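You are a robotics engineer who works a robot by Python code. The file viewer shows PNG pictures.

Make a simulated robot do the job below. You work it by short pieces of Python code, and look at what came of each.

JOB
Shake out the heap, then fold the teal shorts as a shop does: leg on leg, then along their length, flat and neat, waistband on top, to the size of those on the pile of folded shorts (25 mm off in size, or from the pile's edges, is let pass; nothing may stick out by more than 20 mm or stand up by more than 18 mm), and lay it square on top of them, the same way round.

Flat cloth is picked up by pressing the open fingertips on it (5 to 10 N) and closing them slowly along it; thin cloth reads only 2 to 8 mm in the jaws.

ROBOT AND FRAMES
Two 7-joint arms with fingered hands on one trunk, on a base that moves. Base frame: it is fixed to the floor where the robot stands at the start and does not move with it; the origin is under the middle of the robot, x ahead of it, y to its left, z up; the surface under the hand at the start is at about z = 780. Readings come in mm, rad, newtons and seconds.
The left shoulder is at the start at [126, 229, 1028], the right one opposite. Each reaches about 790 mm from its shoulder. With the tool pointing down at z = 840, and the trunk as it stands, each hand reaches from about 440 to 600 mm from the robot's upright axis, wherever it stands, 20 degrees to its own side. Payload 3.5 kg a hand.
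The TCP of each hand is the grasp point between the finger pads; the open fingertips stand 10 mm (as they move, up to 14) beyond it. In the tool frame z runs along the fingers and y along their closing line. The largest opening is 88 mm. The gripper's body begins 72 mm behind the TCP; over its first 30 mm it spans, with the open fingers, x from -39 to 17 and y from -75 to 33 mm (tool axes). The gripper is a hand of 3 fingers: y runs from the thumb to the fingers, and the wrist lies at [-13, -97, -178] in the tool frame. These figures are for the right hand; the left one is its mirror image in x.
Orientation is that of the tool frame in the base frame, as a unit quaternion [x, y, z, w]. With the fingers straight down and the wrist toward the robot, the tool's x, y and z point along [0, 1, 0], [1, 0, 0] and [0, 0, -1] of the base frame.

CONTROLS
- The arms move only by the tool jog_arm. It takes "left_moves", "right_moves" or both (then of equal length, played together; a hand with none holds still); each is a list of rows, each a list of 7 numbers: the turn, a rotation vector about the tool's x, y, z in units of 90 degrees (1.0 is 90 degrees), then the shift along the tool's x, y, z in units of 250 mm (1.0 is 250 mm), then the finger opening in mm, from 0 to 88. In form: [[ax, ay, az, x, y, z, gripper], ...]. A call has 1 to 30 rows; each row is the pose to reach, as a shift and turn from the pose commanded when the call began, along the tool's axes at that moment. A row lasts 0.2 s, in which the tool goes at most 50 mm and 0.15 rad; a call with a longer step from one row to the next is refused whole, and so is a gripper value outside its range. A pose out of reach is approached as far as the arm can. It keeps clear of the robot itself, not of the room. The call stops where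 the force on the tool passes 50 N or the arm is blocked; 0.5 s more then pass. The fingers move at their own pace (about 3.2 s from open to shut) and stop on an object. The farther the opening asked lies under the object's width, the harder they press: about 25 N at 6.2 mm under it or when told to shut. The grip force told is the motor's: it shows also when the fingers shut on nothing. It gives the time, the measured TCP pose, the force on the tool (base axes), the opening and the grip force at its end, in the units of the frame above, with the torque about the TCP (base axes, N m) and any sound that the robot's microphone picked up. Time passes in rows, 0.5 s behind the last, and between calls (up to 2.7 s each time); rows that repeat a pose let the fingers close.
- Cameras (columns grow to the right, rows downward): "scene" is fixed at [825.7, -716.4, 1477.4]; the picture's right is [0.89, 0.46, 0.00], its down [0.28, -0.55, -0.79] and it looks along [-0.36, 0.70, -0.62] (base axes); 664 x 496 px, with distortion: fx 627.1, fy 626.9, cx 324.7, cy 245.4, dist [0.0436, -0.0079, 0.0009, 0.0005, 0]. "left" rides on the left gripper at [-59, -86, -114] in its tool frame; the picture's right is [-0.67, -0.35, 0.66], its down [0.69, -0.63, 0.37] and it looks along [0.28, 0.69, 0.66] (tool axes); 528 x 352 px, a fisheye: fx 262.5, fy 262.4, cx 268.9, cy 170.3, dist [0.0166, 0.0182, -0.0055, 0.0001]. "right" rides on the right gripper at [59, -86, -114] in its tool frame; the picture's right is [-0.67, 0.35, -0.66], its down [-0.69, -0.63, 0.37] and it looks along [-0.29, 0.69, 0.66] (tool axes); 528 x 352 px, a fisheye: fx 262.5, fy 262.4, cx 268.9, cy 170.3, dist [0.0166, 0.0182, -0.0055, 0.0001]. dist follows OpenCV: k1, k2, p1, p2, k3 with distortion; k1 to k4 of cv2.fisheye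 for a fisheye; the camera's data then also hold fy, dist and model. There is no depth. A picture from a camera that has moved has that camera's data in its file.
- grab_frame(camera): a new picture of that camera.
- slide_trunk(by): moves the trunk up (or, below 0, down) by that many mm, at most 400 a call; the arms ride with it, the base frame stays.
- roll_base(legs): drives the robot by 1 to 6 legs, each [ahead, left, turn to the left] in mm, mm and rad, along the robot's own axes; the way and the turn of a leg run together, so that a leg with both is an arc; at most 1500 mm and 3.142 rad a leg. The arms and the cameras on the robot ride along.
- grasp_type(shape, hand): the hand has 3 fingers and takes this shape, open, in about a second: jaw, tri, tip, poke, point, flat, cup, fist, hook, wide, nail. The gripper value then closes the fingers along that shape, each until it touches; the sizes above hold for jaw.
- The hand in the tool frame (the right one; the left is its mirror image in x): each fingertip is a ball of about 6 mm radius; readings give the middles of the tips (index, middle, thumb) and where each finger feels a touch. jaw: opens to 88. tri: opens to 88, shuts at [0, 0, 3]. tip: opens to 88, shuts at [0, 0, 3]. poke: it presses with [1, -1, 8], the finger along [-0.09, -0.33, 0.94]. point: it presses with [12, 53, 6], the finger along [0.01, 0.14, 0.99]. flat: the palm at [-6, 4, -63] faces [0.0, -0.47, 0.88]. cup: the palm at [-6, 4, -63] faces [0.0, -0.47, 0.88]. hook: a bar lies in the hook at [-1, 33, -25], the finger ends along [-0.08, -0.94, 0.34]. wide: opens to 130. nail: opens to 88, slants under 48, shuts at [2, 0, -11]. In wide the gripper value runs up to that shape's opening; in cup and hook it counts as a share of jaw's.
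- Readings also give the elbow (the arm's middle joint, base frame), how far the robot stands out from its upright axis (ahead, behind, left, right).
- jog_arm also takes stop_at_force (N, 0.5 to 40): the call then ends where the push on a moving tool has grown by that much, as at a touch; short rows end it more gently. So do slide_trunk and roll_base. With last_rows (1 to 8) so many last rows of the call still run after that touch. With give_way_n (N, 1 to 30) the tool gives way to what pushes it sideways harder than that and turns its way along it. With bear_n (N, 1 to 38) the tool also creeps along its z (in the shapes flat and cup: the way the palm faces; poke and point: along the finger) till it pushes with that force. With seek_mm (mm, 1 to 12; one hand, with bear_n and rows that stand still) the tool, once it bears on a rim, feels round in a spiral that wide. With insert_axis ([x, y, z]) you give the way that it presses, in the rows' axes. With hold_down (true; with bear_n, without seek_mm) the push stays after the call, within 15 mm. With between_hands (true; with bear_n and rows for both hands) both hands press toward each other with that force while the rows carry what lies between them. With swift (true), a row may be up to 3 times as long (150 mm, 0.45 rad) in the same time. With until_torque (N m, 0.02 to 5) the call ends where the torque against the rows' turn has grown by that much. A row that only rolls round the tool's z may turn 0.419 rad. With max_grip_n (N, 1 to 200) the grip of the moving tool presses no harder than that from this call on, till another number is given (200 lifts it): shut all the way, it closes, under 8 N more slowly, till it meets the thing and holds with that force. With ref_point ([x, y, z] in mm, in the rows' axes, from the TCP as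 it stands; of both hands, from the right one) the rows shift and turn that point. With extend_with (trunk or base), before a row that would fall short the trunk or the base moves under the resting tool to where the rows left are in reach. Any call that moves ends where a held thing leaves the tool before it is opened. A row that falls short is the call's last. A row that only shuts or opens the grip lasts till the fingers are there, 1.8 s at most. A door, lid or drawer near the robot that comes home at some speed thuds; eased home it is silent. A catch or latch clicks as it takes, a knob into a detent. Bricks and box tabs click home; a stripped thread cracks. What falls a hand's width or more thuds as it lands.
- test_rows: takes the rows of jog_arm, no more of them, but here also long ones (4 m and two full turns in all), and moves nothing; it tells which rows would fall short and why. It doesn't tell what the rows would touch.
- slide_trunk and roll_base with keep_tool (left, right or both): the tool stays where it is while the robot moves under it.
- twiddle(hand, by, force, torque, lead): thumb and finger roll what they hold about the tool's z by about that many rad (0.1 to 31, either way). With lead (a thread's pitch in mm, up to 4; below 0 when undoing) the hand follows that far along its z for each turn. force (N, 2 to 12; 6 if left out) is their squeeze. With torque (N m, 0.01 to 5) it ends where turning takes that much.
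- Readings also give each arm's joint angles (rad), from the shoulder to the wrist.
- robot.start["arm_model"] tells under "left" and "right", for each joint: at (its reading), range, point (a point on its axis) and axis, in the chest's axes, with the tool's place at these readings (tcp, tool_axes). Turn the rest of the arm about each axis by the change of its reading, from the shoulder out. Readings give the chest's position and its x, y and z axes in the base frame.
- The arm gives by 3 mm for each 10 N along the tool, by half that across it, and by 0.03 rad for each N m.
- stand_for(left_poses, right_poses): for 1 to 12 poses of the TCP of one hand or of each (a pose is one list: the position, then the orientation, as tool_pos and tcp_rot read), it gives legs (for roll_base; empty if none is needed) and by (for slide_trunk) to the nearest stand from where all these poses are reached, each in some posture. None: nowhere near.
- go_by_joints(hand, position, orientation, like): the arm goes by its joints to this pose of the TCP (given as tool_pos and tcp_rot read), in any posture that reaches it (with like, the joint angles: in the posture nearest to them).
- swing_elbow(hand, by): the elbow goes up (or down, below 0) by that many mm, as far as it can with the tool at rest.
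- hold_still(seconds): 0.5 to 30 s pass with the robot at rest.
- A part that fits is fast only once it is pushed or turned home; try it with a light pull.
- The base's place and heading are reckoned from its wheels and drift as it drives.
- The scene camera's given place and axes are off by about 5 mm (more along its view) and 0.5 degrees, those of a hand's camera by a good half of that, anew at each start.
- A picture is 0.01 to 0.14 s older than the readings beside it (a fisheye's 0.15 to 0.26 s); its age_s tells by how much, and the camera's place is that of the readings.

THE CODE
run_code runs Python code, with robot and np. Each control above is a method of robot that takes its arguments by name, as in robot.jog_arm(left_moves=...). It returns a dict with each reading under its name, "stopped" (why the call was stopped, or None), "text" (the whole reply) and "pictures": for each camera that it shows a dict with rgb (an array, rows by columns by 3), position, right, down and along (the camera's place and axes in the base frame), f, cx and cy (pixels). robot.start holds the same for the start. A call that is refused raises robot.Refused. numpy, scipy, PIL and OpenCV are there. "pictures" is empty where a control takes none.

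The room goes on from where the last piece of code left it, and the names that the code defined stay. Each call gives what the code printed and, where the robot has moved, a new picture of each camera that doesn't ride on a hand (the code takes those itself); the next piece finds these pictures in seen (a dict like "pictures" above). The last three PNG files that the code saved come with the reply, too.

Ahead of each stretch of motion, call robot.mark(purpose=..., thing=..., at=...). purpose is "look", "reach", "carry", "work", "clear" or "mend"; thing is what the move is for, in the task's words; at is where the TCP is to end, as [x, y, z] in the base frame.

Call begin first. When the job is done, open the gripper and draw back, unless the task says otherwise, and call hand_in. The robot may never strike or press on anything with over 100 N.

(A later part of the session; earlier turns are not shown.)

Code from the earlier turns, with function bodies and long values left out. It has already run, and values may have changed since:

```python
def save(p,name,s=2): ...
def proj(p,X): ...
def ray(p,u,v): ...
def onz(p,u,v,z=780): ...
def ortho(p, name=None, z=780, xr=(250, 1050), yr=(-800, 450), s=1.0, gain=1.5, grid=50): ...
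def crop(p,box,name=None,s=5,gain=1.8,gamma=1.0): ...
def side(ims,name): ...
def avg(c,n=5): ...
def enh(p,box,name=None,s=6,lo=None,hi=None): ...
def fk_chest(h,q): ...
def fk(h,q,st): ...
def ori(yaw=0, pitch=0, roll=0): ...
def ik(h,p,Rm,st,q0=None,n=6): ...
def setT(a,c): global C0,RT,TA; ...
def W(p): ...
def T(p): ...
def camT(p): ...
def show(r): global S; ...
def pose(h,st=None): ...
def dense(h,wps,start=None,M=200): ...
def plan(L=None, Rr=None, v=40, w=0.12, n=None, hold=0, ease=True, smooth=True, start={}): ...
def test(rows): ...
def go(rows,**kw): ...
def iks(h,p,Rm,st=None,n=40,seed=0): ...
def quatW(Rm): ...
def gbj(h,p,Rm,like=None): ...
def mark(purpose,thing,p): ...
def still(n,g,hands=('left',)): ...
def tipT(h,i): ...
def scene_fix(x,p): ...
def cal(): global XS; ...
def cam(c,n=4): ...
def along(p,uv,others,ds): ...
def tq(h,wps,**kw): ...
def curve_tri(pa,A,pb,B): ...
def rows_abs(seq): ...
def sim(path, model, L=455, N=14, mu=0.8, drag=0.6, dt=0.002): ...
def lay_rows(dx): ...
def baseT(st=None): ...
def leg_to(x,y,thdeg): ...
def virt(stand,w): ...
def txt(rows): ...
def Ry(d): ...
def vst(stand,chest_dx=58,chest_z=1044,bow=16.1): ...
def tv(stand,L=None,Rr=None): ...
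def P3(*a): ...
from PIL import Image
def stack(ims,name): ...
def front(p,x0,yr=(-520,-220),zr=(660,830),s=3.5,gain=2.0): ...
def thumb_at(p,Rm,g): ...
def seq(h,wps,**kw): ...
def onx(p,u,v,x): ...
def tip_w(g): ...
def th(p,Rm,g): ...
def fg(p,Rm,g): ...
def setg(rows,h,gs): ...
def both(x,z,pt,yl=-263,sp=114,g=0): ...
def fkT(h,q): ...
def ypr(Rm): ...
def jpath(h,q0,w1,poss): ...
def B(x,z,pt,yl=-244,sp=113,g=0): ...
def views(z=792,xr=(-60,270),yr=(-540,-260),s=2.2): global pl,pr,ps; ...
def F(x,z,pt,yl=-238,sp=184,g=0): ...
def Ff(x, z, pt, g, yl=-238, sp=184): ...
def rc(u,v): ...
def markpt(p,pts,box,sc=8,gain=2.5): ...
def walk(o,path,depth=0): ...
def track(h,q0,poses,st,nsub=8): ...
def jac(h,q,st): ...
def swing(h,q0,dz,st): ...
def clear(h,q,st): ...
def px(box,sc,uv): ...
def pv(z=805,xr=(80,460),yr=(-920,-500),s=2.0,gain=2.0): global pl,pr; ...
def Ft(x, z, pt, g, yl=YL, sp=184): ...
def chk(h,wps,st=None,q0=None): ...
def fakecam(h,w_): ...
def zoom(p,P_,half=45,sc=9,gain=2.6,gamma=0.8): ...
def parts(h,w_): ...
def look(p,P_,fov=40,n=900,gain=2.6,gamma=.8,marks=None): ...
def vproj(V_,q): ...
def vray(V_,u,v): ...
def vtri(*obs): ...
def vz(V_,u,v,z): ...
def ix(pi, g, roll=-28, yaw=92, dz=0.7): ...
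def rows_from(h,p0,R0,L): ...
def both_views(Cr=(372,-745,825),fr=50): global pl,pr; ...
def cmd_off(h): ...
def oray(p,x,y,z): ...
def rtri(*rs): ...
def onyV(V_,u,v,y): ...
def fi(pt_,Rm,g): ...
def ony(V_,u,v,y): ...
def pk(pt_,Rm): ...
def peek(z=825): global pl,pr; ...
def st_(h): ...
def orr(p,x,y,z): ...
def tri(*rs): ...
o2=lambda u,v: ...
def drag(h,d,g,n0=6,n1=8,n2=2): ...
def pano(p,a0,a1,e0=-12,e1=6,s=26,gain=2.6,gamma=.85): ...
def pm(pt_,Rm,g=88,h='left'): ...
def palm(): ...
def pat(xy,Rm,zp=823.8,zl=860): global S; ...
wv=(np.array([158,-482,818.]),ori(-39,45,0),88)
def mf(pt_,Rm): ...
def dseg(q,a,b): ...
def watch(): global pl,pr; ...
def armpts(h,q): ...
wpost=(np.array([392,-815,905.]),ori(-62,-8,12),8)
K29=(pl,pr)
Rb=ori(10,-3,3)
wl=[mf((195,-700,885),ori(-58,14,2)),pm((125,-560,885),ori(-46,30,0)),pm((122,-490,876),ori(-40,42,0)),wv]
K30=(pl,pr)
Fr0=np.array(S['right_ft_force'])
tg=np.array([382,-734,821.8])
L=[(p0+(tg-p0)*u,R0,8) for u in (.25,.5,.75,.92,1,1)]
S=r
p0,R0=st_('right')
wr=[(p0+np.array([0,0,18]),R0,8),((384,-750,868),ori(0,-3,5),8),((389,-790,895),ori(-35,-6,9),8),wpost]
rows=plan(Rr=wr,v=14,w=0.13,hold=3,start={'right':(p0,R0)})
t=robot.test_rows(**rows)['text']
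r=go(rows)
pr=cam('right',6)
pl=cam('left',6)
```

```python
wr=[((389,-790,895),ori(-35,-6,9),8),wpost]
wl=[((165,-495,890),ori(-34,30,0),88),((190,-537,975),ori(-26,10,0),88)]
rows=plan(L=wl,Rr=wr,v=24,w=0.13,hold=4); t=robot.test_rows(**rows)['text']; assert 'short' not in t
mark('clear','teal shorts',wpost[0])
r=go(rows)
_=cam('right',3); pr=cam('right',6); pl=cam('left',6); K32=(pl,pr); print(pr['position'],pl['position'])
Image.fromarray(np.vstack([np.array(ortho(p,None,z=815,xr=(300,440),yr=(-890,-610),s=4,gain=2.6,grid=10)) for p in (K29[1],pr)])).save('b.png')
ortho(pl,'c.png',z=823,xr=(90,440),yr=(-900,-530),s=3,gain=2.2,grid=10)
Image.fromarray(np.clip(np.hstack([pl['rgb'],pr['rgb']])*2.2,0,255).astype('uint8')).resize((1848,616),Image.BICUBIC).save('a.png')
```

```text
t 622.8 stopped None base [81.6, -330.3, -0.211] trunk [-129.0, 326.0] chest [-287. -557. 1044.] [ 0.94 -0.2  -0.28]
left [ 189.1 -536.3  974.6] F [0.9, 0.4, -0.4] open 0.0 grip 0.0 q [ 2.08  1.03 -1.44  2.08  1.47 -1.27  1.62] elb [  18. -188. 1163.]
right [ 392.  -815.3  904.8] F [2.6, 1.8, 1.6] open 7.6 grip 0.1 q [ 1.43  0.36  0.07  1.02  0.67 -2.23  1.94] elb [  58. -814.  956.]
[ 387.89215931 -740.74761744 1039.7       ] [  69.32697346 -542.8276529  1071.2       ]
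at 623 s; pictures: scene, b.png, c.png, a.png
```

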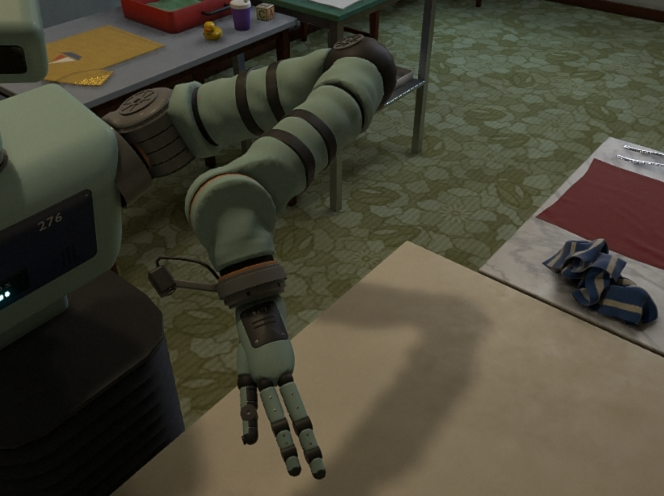

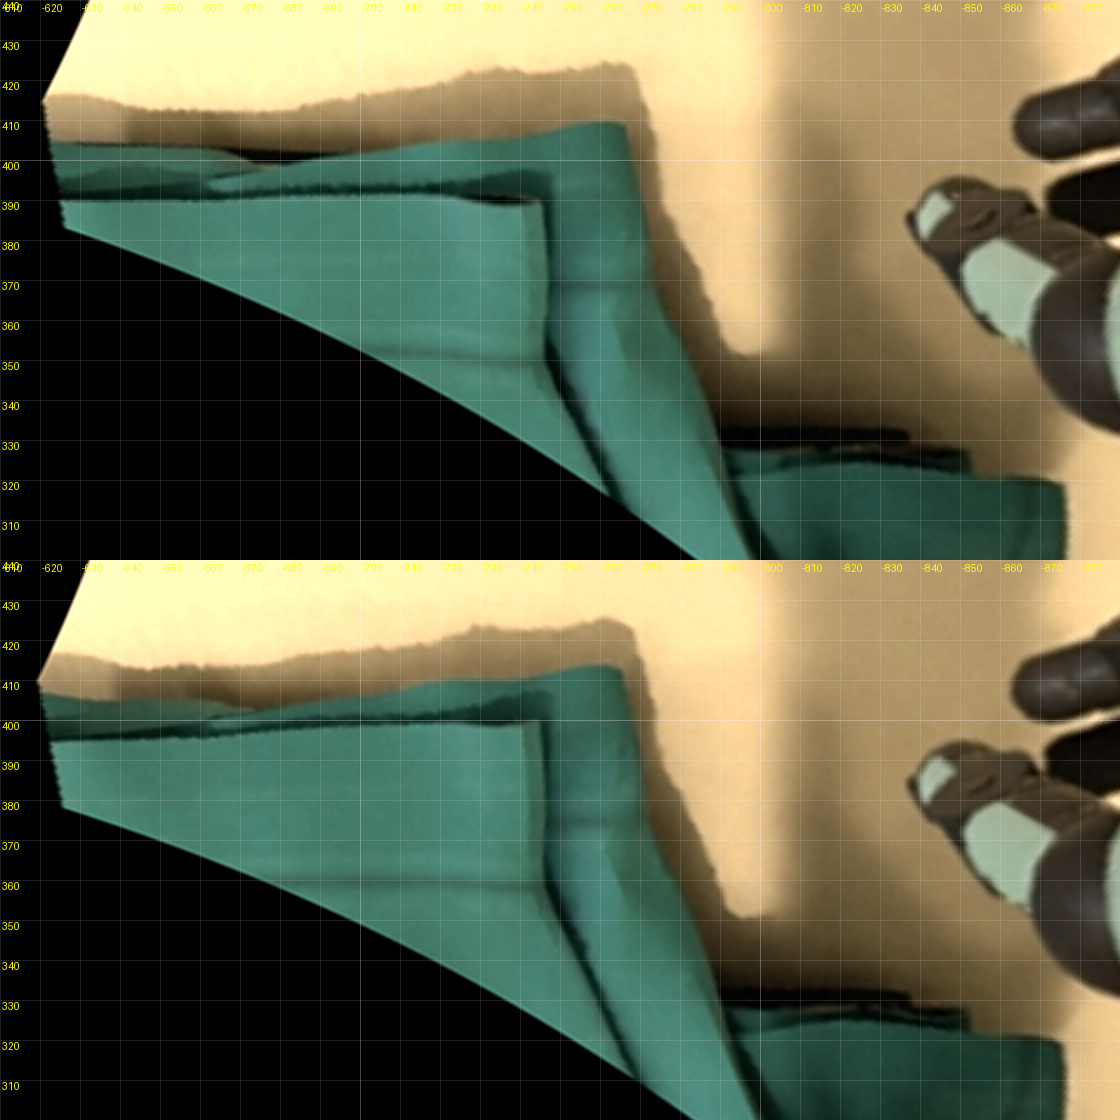

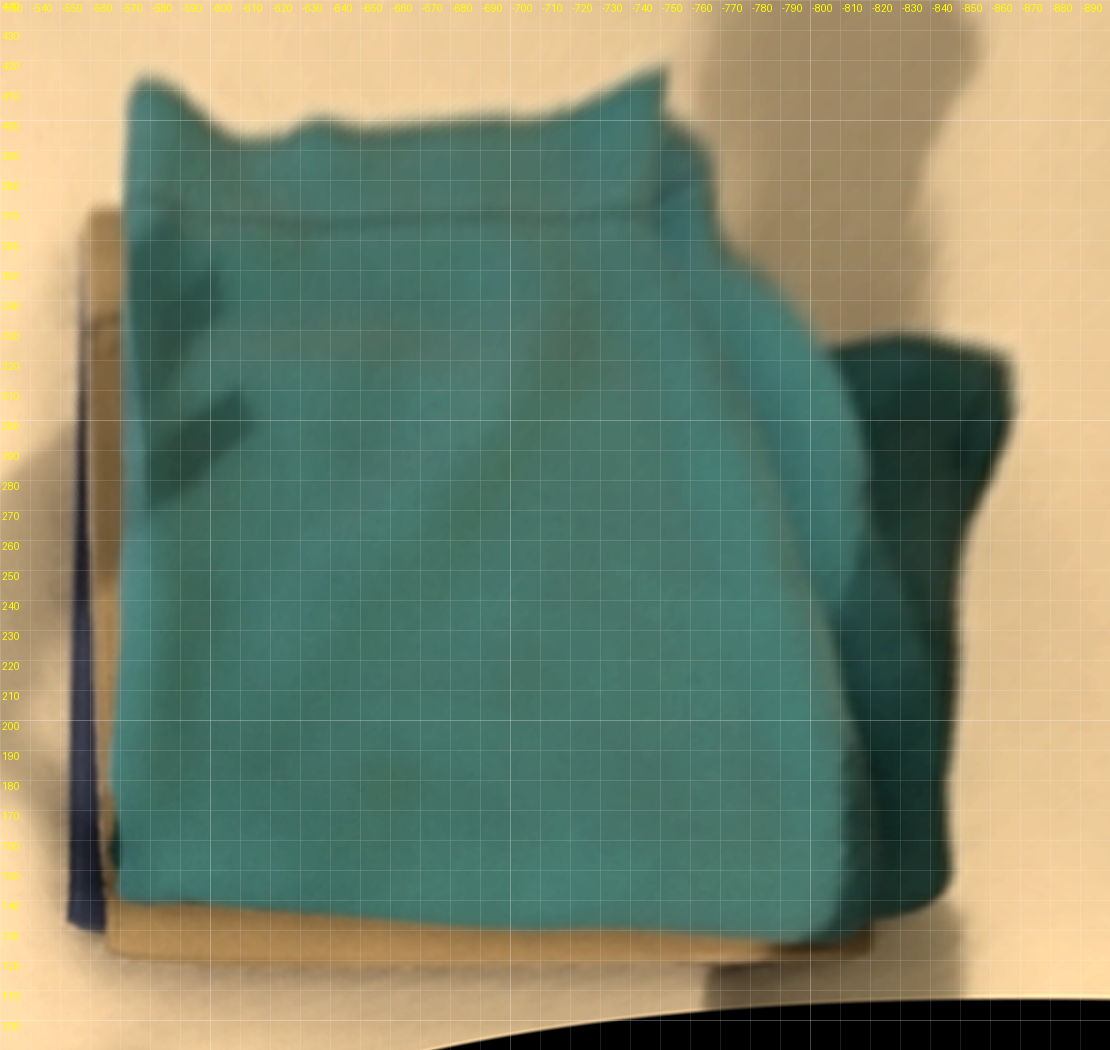

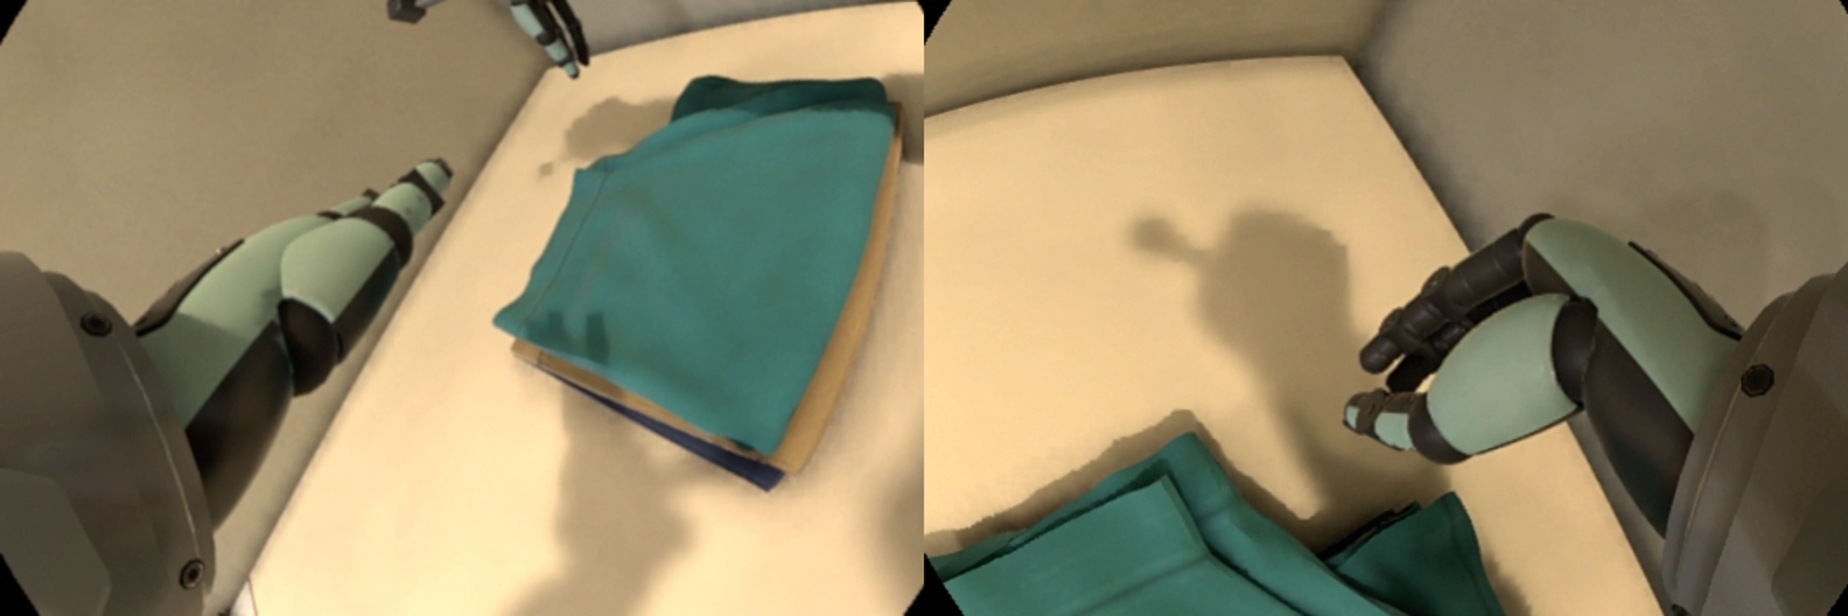

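```python
Rh=ori(42,0,12); Rs=ori(-68,-10,-8)
wr=[((355,-832,898),ori(-15,-4,12),8),((305,-832,872),ori(28,0,12),8),((289,-832,845),Rh,8),((289,-832,823),Rh,8)]
wl=[pm((175,-600,985),ori(-42,8,0)),mf((200,-760,900),ori(-60,0,-3)),mf((186,-812,858),ori(-66,-7,-6)),mf((182,-822,843),Rs)]
chk('right',wr); chk('left',wl)
oR=track('right',S['right_joint angles'],wr,S,nsub=4)
for x,w_,wR in zip(oR,wl,wr):
    Pt=armpts('right',x[0]); Lp=[w_[0]+w_[1]@np.array(v) for v in ([9,89,-16],[6,40,-65],[6,10,-95],[13,-97,-178],[-59,-86,-114])]
    print('forearm',[round(dseg(v,Pt[3],Pt[5])) for v in Lp],'cam',[round(np.linalg.norm(v-parts('right',wR)['cam'])) for v in Lp])
rows=plan(L=wl,Rr=wr,v=20,w=0.12,hold=3); t=robot.test_rows(**rows)['text']; print(len(rows['left_moves']),t.split('\n')[0]); assert 'short' not in t
mark('mend','lower waistband corner of the teal shorts, sticking out',wr[-1][0])
r=go(rows); print(cmd_off('right').round(1))
_=cam('right',3); pr=cam('right',8); K33=pr; print(pr['position'])
ortho(pr,'c.png',z=828,xr=(130,440),yr=(-890,-610),s=3,gain=2.6,grid=10)
```

```text
right j4 [1.33, 1.36, 1.29, 1.28] table [63.0, 40.0, 34.0, 24.0] ('wall', [87.0, 59.0, 46.0, 46.0]) err 0 q [ 1.02  0.53  0.24  1.28  1.66 -2.14  0.21]
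left j4 [1.95, 1.66, 1.36, 1.23] table [252.0, 229.0, 208.0, 200.0]  err 0 q [ 1.91  0.25 -1.4   1.23  2.   -1.15  0.51]
forearm [226, 244, 265, 366, 297] cam [150, 182, 211, 332, 301]
forearm [183, 202, 225, 334, 280] cam [127, 138, 160, 275, 255]
forearm [154, 160, 177, 282, 237] cam [124, 112, 126, 232, 222]
forearm [144, 147, 164, 269, 227] cam [114, 98, 111, 221, 211]
22 every row is in reach
t 627.9 stopped None base [81.6, -330.3, -0.211] trunk [-129.0, 326.0] chest [-289. -557. 1044.] [ 0.94 -0.2  -0.28]
left [ 140.  -741.6  844.4] F [-0.5, 1.7, 0.0] open 0.0 grip 0.1 q [ 1.9   0.26 -1.38  1.25  1.99 -1.17  0.53] elb [  66. -392. 1058.]
right [ 289.3 -831.8  826.6] F [6.6, 0.9, 13.8] open 7.9 grip 0.0 q [ 1.02  0.54  0.24  1.31  1.68 -2.14  0.23] elb [  -9. -906.  869.]
[-0.3  0.7 -4.5]
[ 201.75795385 -865.74176754  949.7       ]
at 628 s; pictures: scene, c.png
```

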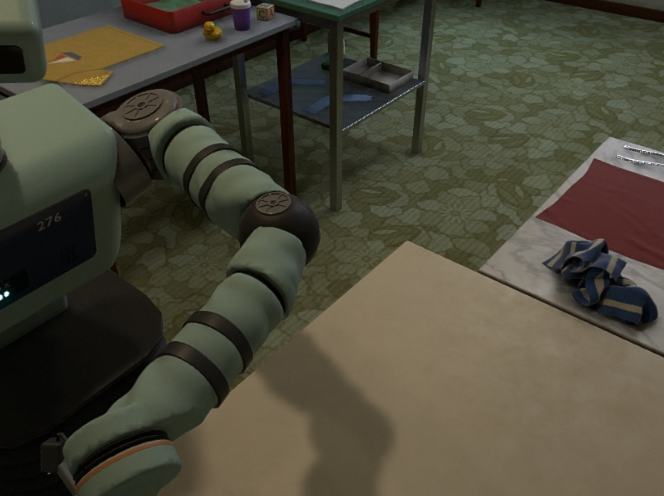

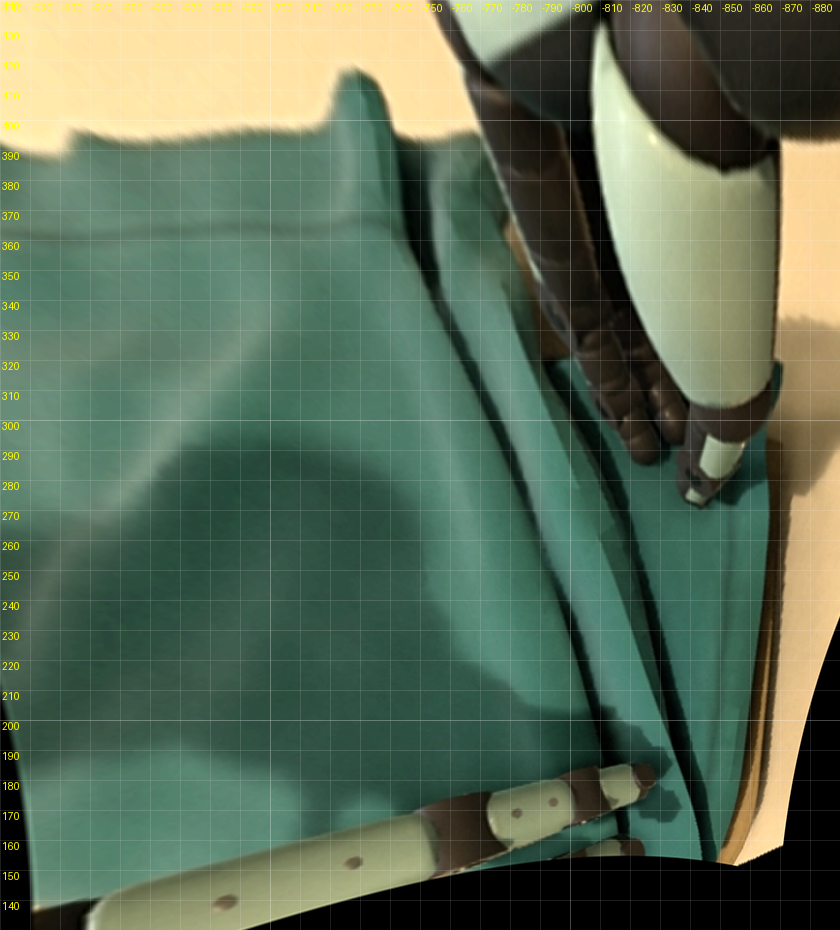

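```python
Fl0=np.array(S['left_ft_force'])
wl=[mf((184,-824,830),Rs),mf((184,-824,817.5),Rs)]
r1=plan(L=wl,v=4.5,w=0.1,hold=1); p0,R0=pose('left'); pe=wl[-1][0]
r2=rows_from('left',p0,R0,[(pe+np.array([-1,-0.15,-0.05])*d,Rs,88) for d in (1,3,5.5,8,10.5,13,15.3,16.6,17,17,17)])
rows={'left_moves':r1['left_moves']+r2['left_moves']}; t=robot.test_rows(**rows)['text']; assert 'short' not in t
r=go(rows); p,Rm=pose('left'); print(np.array(r['left_ft_force'])-Fl0,[(p+Rm@np.array(q)).round(1) for q in r['left_fingertips']])
pr=cam('right',12); pl=cam('left',4); K34=(pl,pr)
Image.fromarray(np.hstack([np.array(look(p,(375,-750,825),fov=22,n=850,gain=3.4,gamma=1.0)[0]) for p in (K33,pr)])).save('a.png')
Image.fromarray(np.hstack([np.array(ortho(p,None,z=828,xr=(130,440),yr=(-890,-610),s=3,gain=2.6,grid=10)) for p in (K33,pr)])).save('b.png')
ortho(pl,'c.png',z=823,xr=(90,200),yr=(-870,-660),s=4,gain=3,grid=10)
```

```text
t 632.4 stopped None base [81.6, -330.3, -0.211] trunk [-129.0, 326.0] chest [-289. -558. 1044.] [ 0.94 -0.2  -0.28]
left [ 127.6 -746.4  820.3] F [3.7, 1.9, 6.6] open 0.0 grip 0.2 q [ 1.87  0.26 -1.43  1.3   1.9  -1.08  0.58] elb [  66. -392. 1049.]
right [ 288.6 -832.1  826.7] F [5.6, -1.2, 13.2] open 8.6 grip 0.0 q [ 1.02  0.54  0.23  1.31  1.68 -2.14  0.22] elb [ -10. -906.  870.]
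[4.2 0.2 6.6] [array([ 152.8, -825.7,  829.5]), array([ 170.9, -826.9,  821.4]), array([ 121.2, -806.8,  856.9])]
at 632 s; pictures: scene, a.png, b.png, c.png
```

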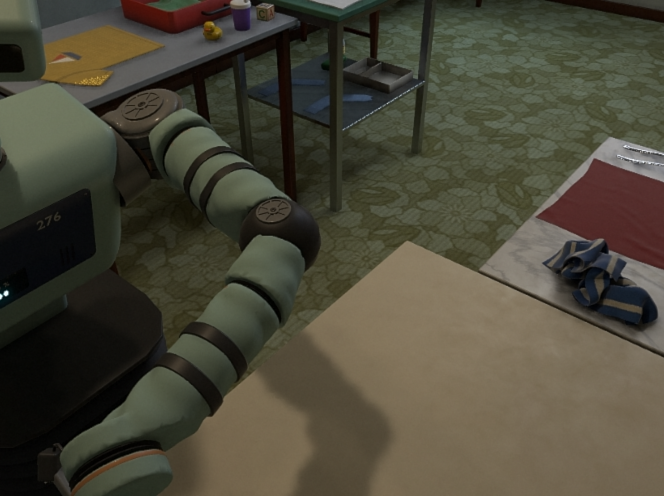

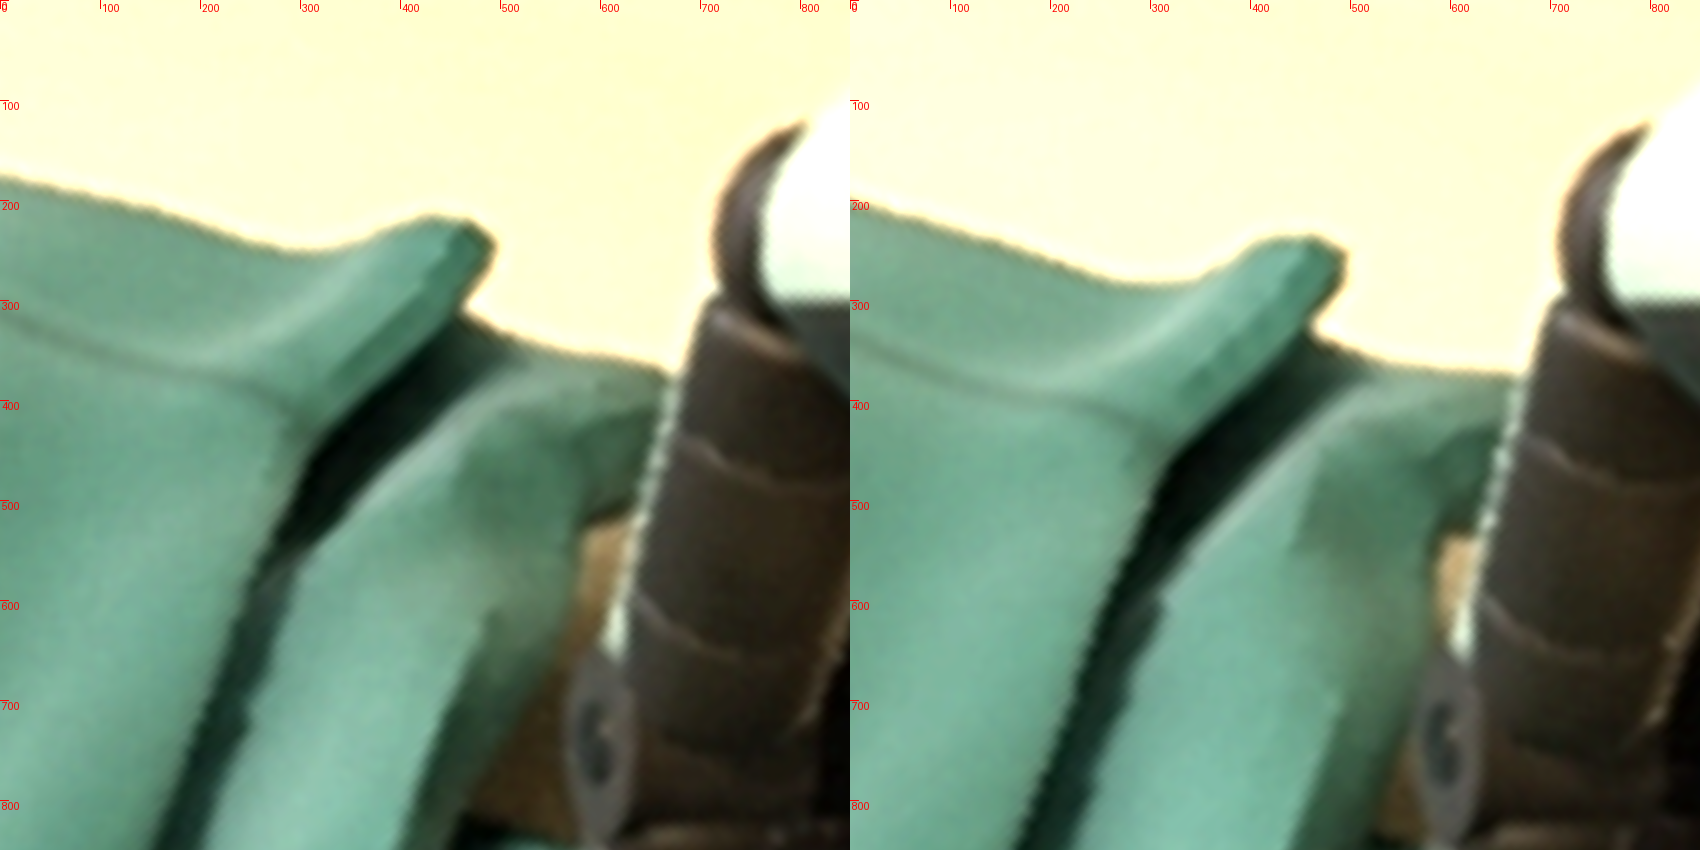

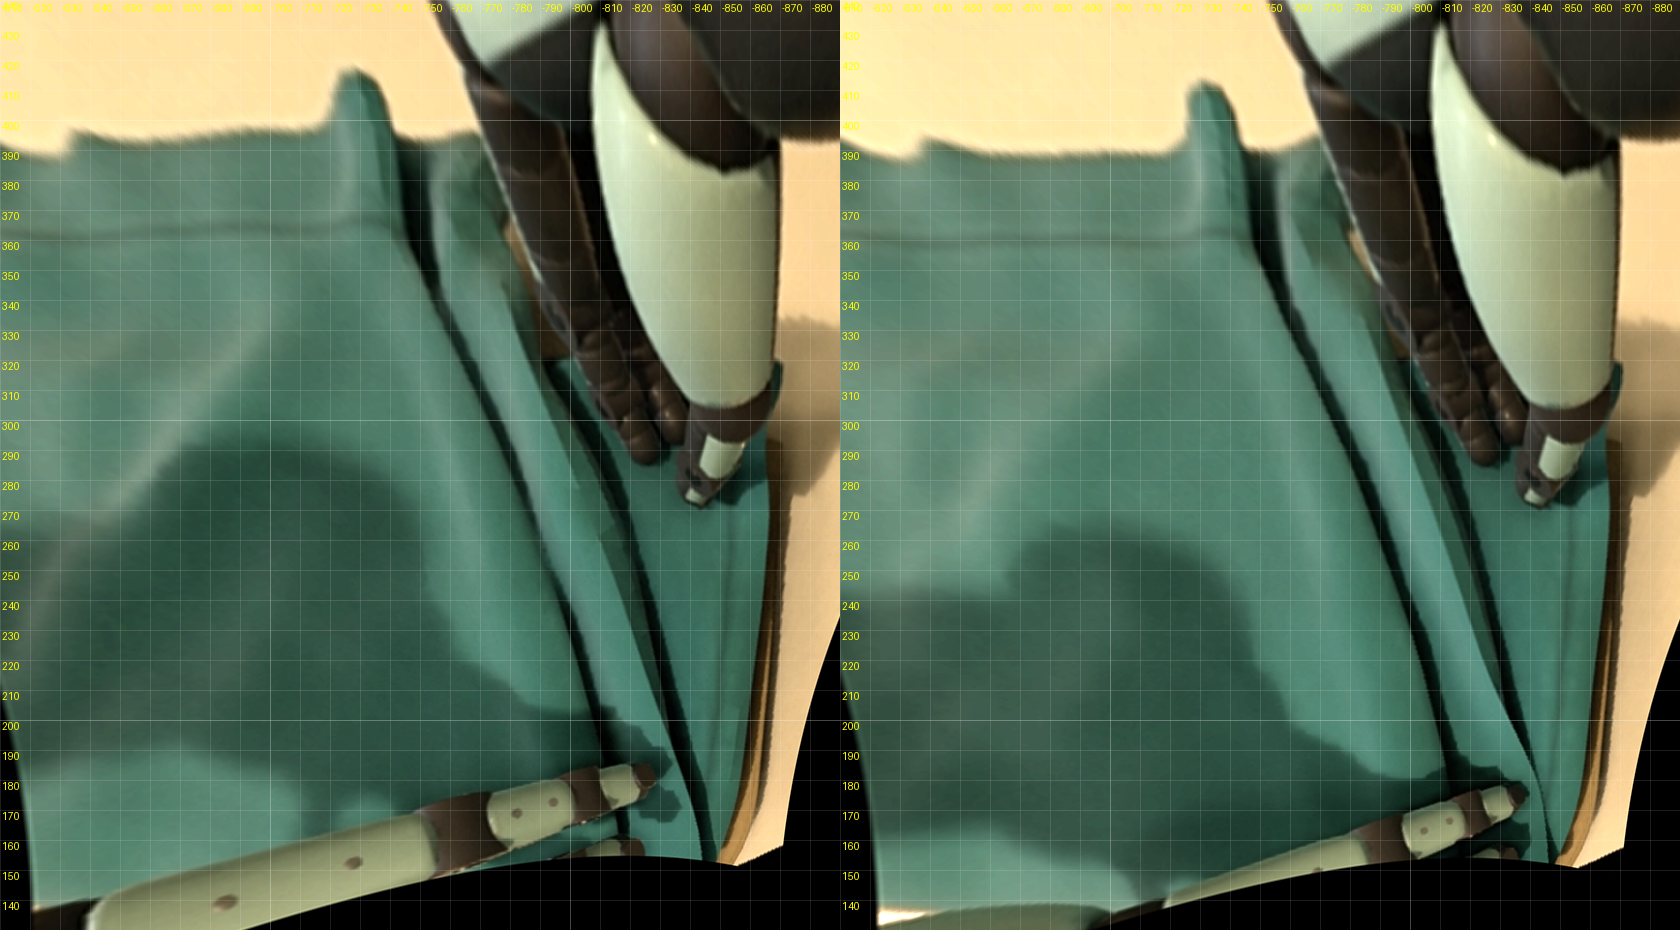

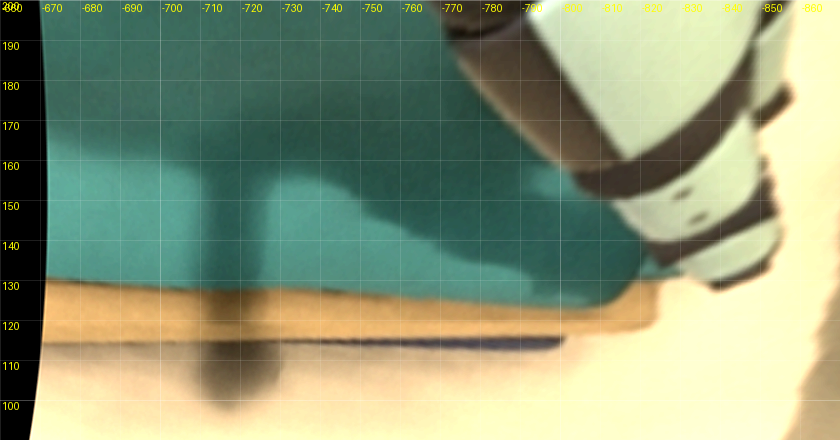

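```python
p0,R0=st_('left')
L=[(p0+np.array([-1,-0.1,-0.1])*d,R0,88) for d in (1,3,5.5,8,9.5,10,10,10)]
r=go(rows_from('left',p0,R0,L)); p,Rm=pose('left'); print(np.array(r['left_ft_force'])-Fl0,[(p+Rm@np.array(q)).round(1) for q in r['left_fingertips']])
pr=cam('right',12); pl=cam('left',4); K35=(pl,pr)
Image.fromarray(np.hstack([np.array(look(p,(375,-750,825),fov=22,n=850,gain=3.4,gamma=1.0)[0]) for p in (K33,pr)])).save('a.png')
Image.fromarray(np.hstack([np.array(ortho(p,None,z=828,xr=(130,440),yr=(-890,-610),s=3,gain=2.6,grid=10)) for p in (K33,pr)])).save('b.png')
ortho(pl,'c.png',z=823,xr=(90,200),yr=(-870,-660),s=4,gain=3,grid=10)
```

```text
t 634.5 stopped None base [81.6, -330.3, -0.211] trunk [-129.0, 326.0] chest [-289. -557. 1044.] [ 0.94 -0.2  -0.28]
left [ 117.  -747.2  819.7] F [4.6, 1.9, 7.6] open 0.0 grip 0.0 q [ 1.88  0.26 -1.44  1.35  1.87 -1.06  0.62] elb [  65. -390. 1051.]
right [ 288.6 -832.1  827.3] F [5.7, -1.4, 13.9] open 7.6 grip 0.0 q [ 1.02  0.54  0.23  1.31  1.67 -2.14  0.22] elb [ -10. -906.  870.]
[5.1 0.2 7.6] [array([ 142.2, -826.4,  829.2]), array([ 160.3, -827.6,  821.2]), array([ 110.6, -807.4,  856.5])]
at 634 s; pictures: scene, a.png, b.png, c.png
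```

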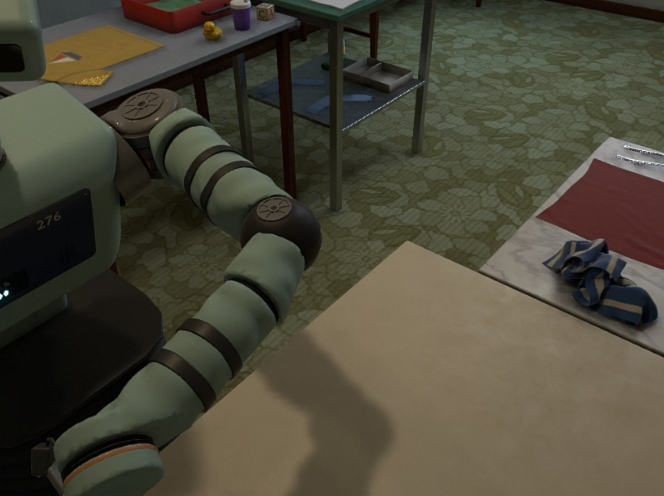

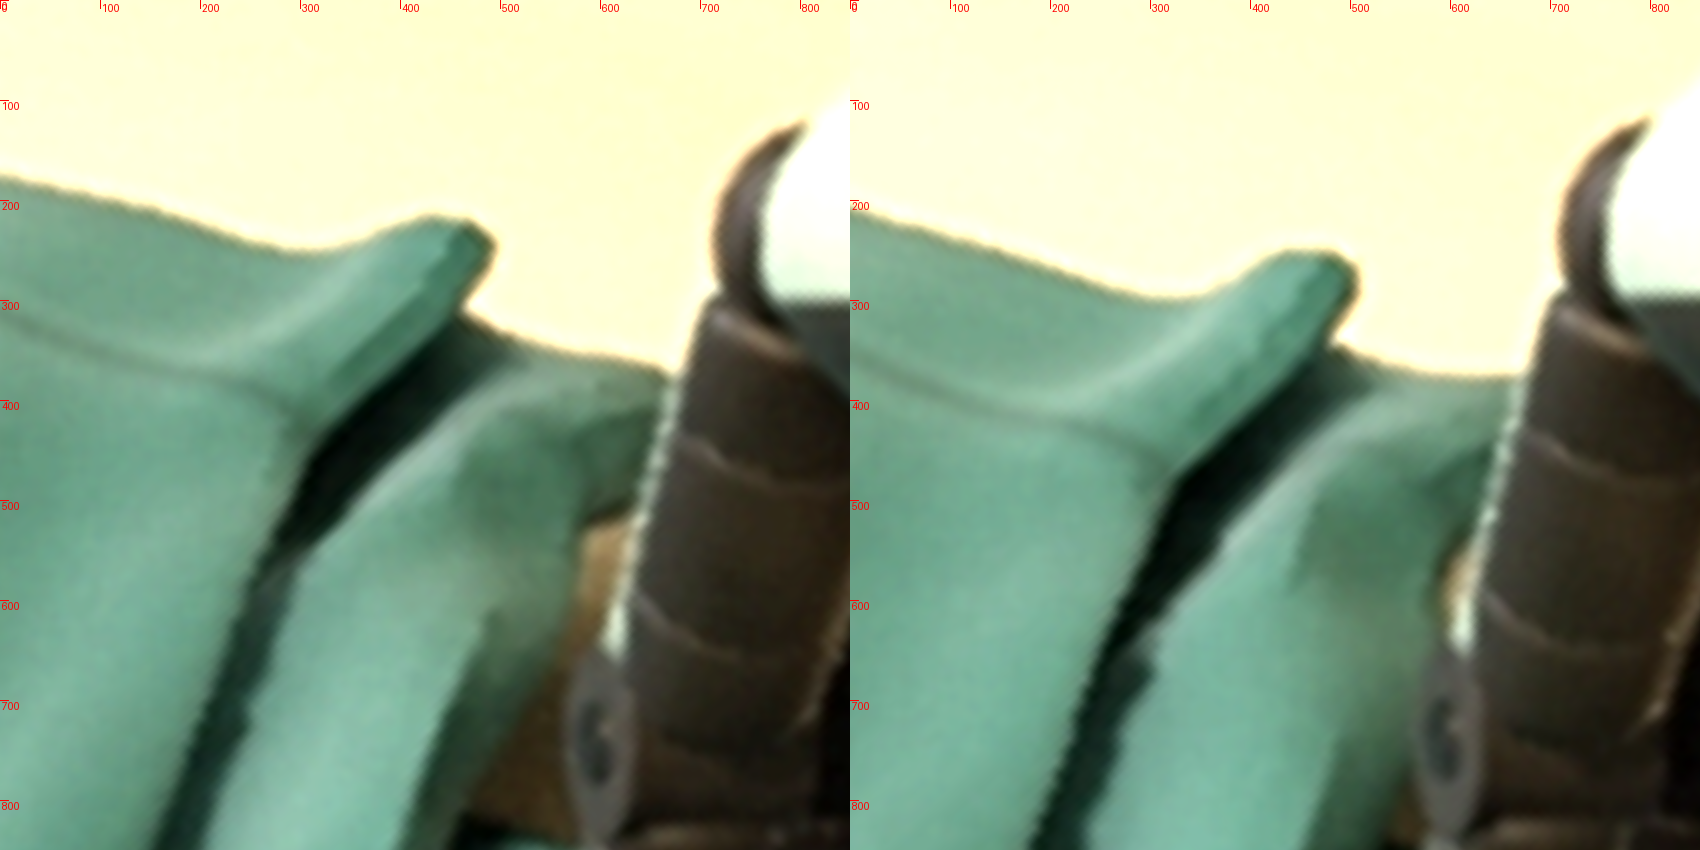

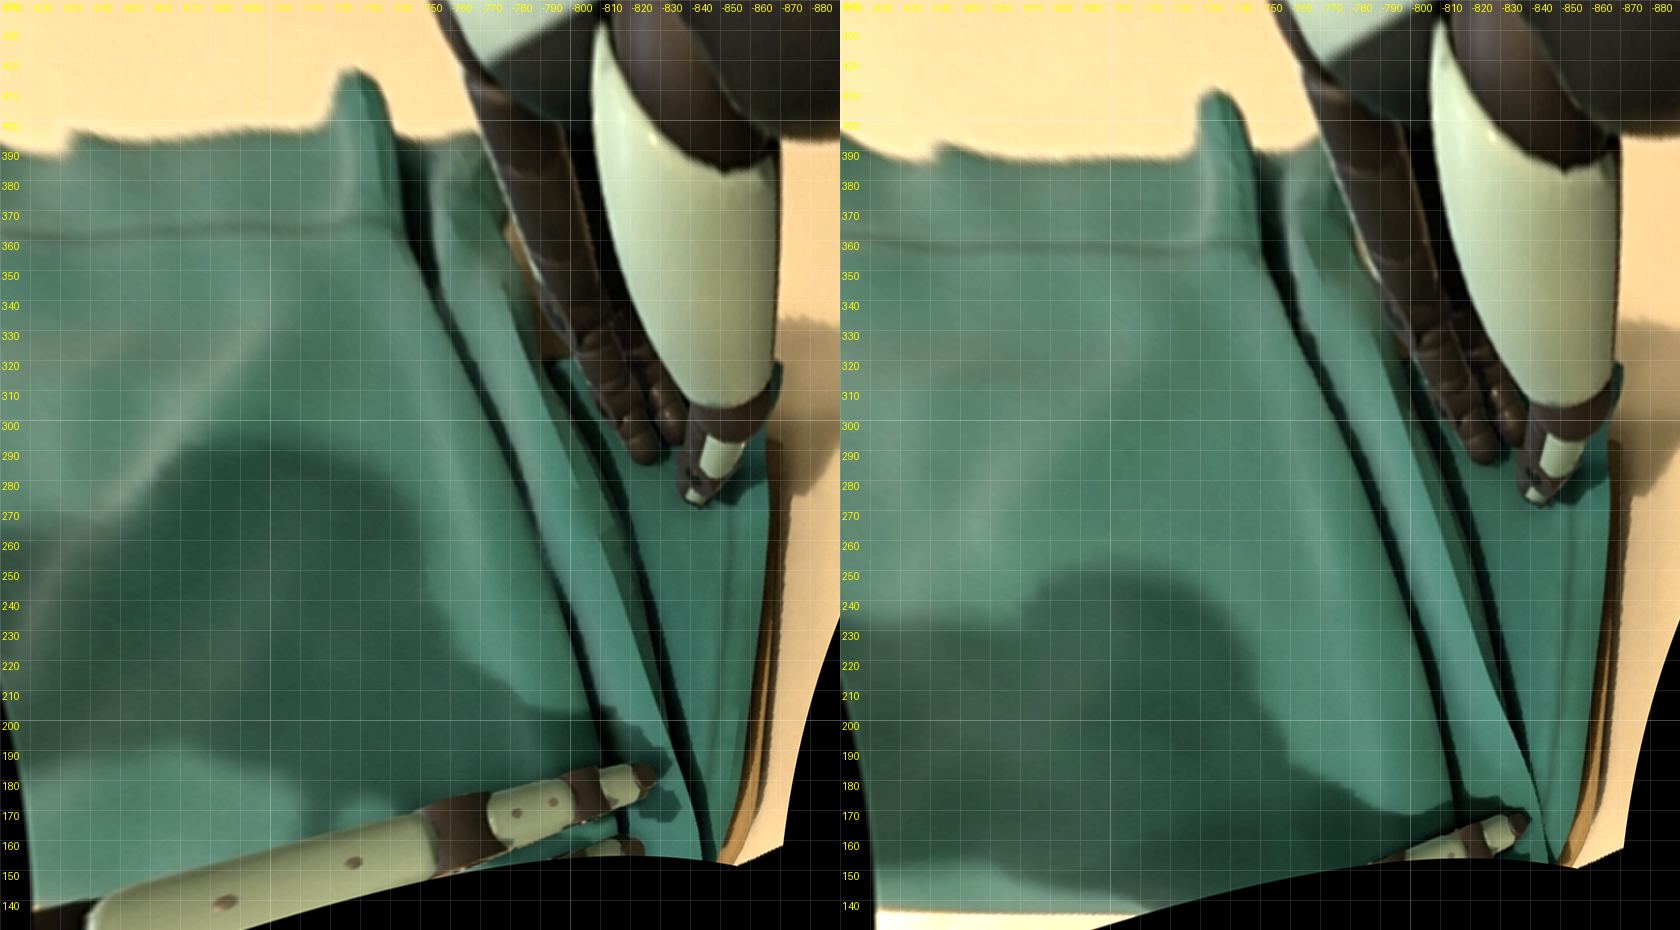

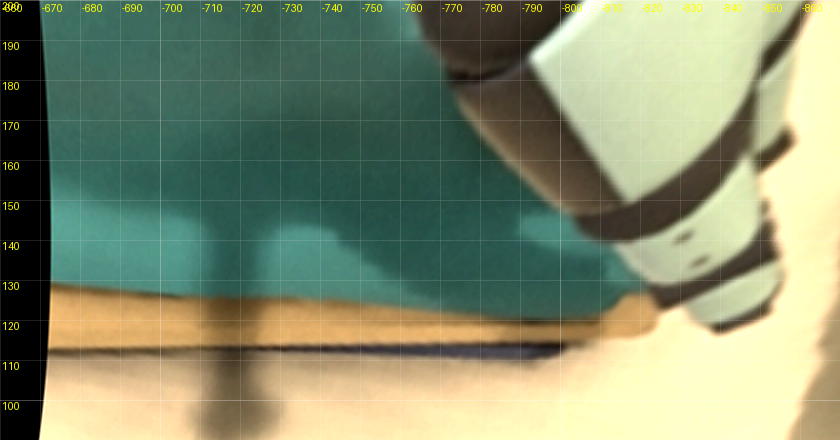

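```python
pR,RR_=st_('right'); pL,RL_=st_('left')
wr=[(pR+np.array([0,0,28]),RR_,8),((320,-832,880),ori(22,-2,12),8),((355,-826,897),ori(-12,-5,12),8),((380,-818,903),ori(-42,-7,12),8),wpost]
wl=[mf((159,-827,846),Rs),mf((180,-740,878),ori(-60,8,-2)),pm((125,-560,885),ori(-46,30,0)),pm((122,-490,876),ori(-40,42,0)),wv]
chk('left',wl); chk('right',wr)
rows=plan(L=wl,Rr=wr,v=20,w=0.13,hold=3,start={'left':(pL,RL_),'right':(pR,RR_)}); t=robot.test_rows(**rows)['text']; print(len(rows['left_moves'])); assert 'short' not in t
mark('clear','teal shorts',wpost[0])
r=go(rows)
_=cam('right',3); pr=cam('right',6); pl=cam('left',6); K36=(pl,pr); print(pr['position'],pl['position'])
Image.fromarray(np.vstack([np.array(ortho(p,None,z=815,xr=(300,440),yr=(-890,-610),s=4,gain=2.6,grid=10)) for p in (K32[1],pr)])).save('b.png')
pano(pl,-10,-78).save('a.png')
```

```text
left j4 [1.31, 1.88, 2.22, 2.3, 2.26] table [203.0, 180.0, 102.0, 62.0, 43.0]  err 0 q [ 0.91  1.13 -1.11  2.26 -0.32 -0.73  1.8 ]
right j4 [1.3, 1.29, 1.29, 1.15, 0.98] table [37.0, 55.0, 70.0, 92.0, 115.0] ('wall', [47.0, 64.0, 84.0, 120.0, 148.0]) err 0 q [ 1.44  0.38  0.01  0.98  0.7  -2.19  1.95]
22
t 639.8 stopped None base [81.6, -330.3, -0.211] trunk [-129.0, 326.0] chest [-287. -556. 1043.] [ 0.94 -0.2  -0.28]
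left [ 161.4 -481.1  824.6] F [0.9, -0.3, 1.6] open 0.0 grip 0.1 q [ 0.92  1.15 -1.07  2.29 -0.21 -0.72  1.72] elb [-79. -81. 935.]
right [ 392.8 -815.3  904.5] F [2.7, 1.0, 1.6] open 8.6 grip 0.0 q [ 1.44  0.39  0.01  1.01  0.74 -2.23  1.97] elb [  59. -821.  959.]
[ 389.26105584 -740.45415145 1039.4       ] [  15.09808408 -436.32897893  846.8       ]
at 640 s; pictures: scene, b.png, a.png
```

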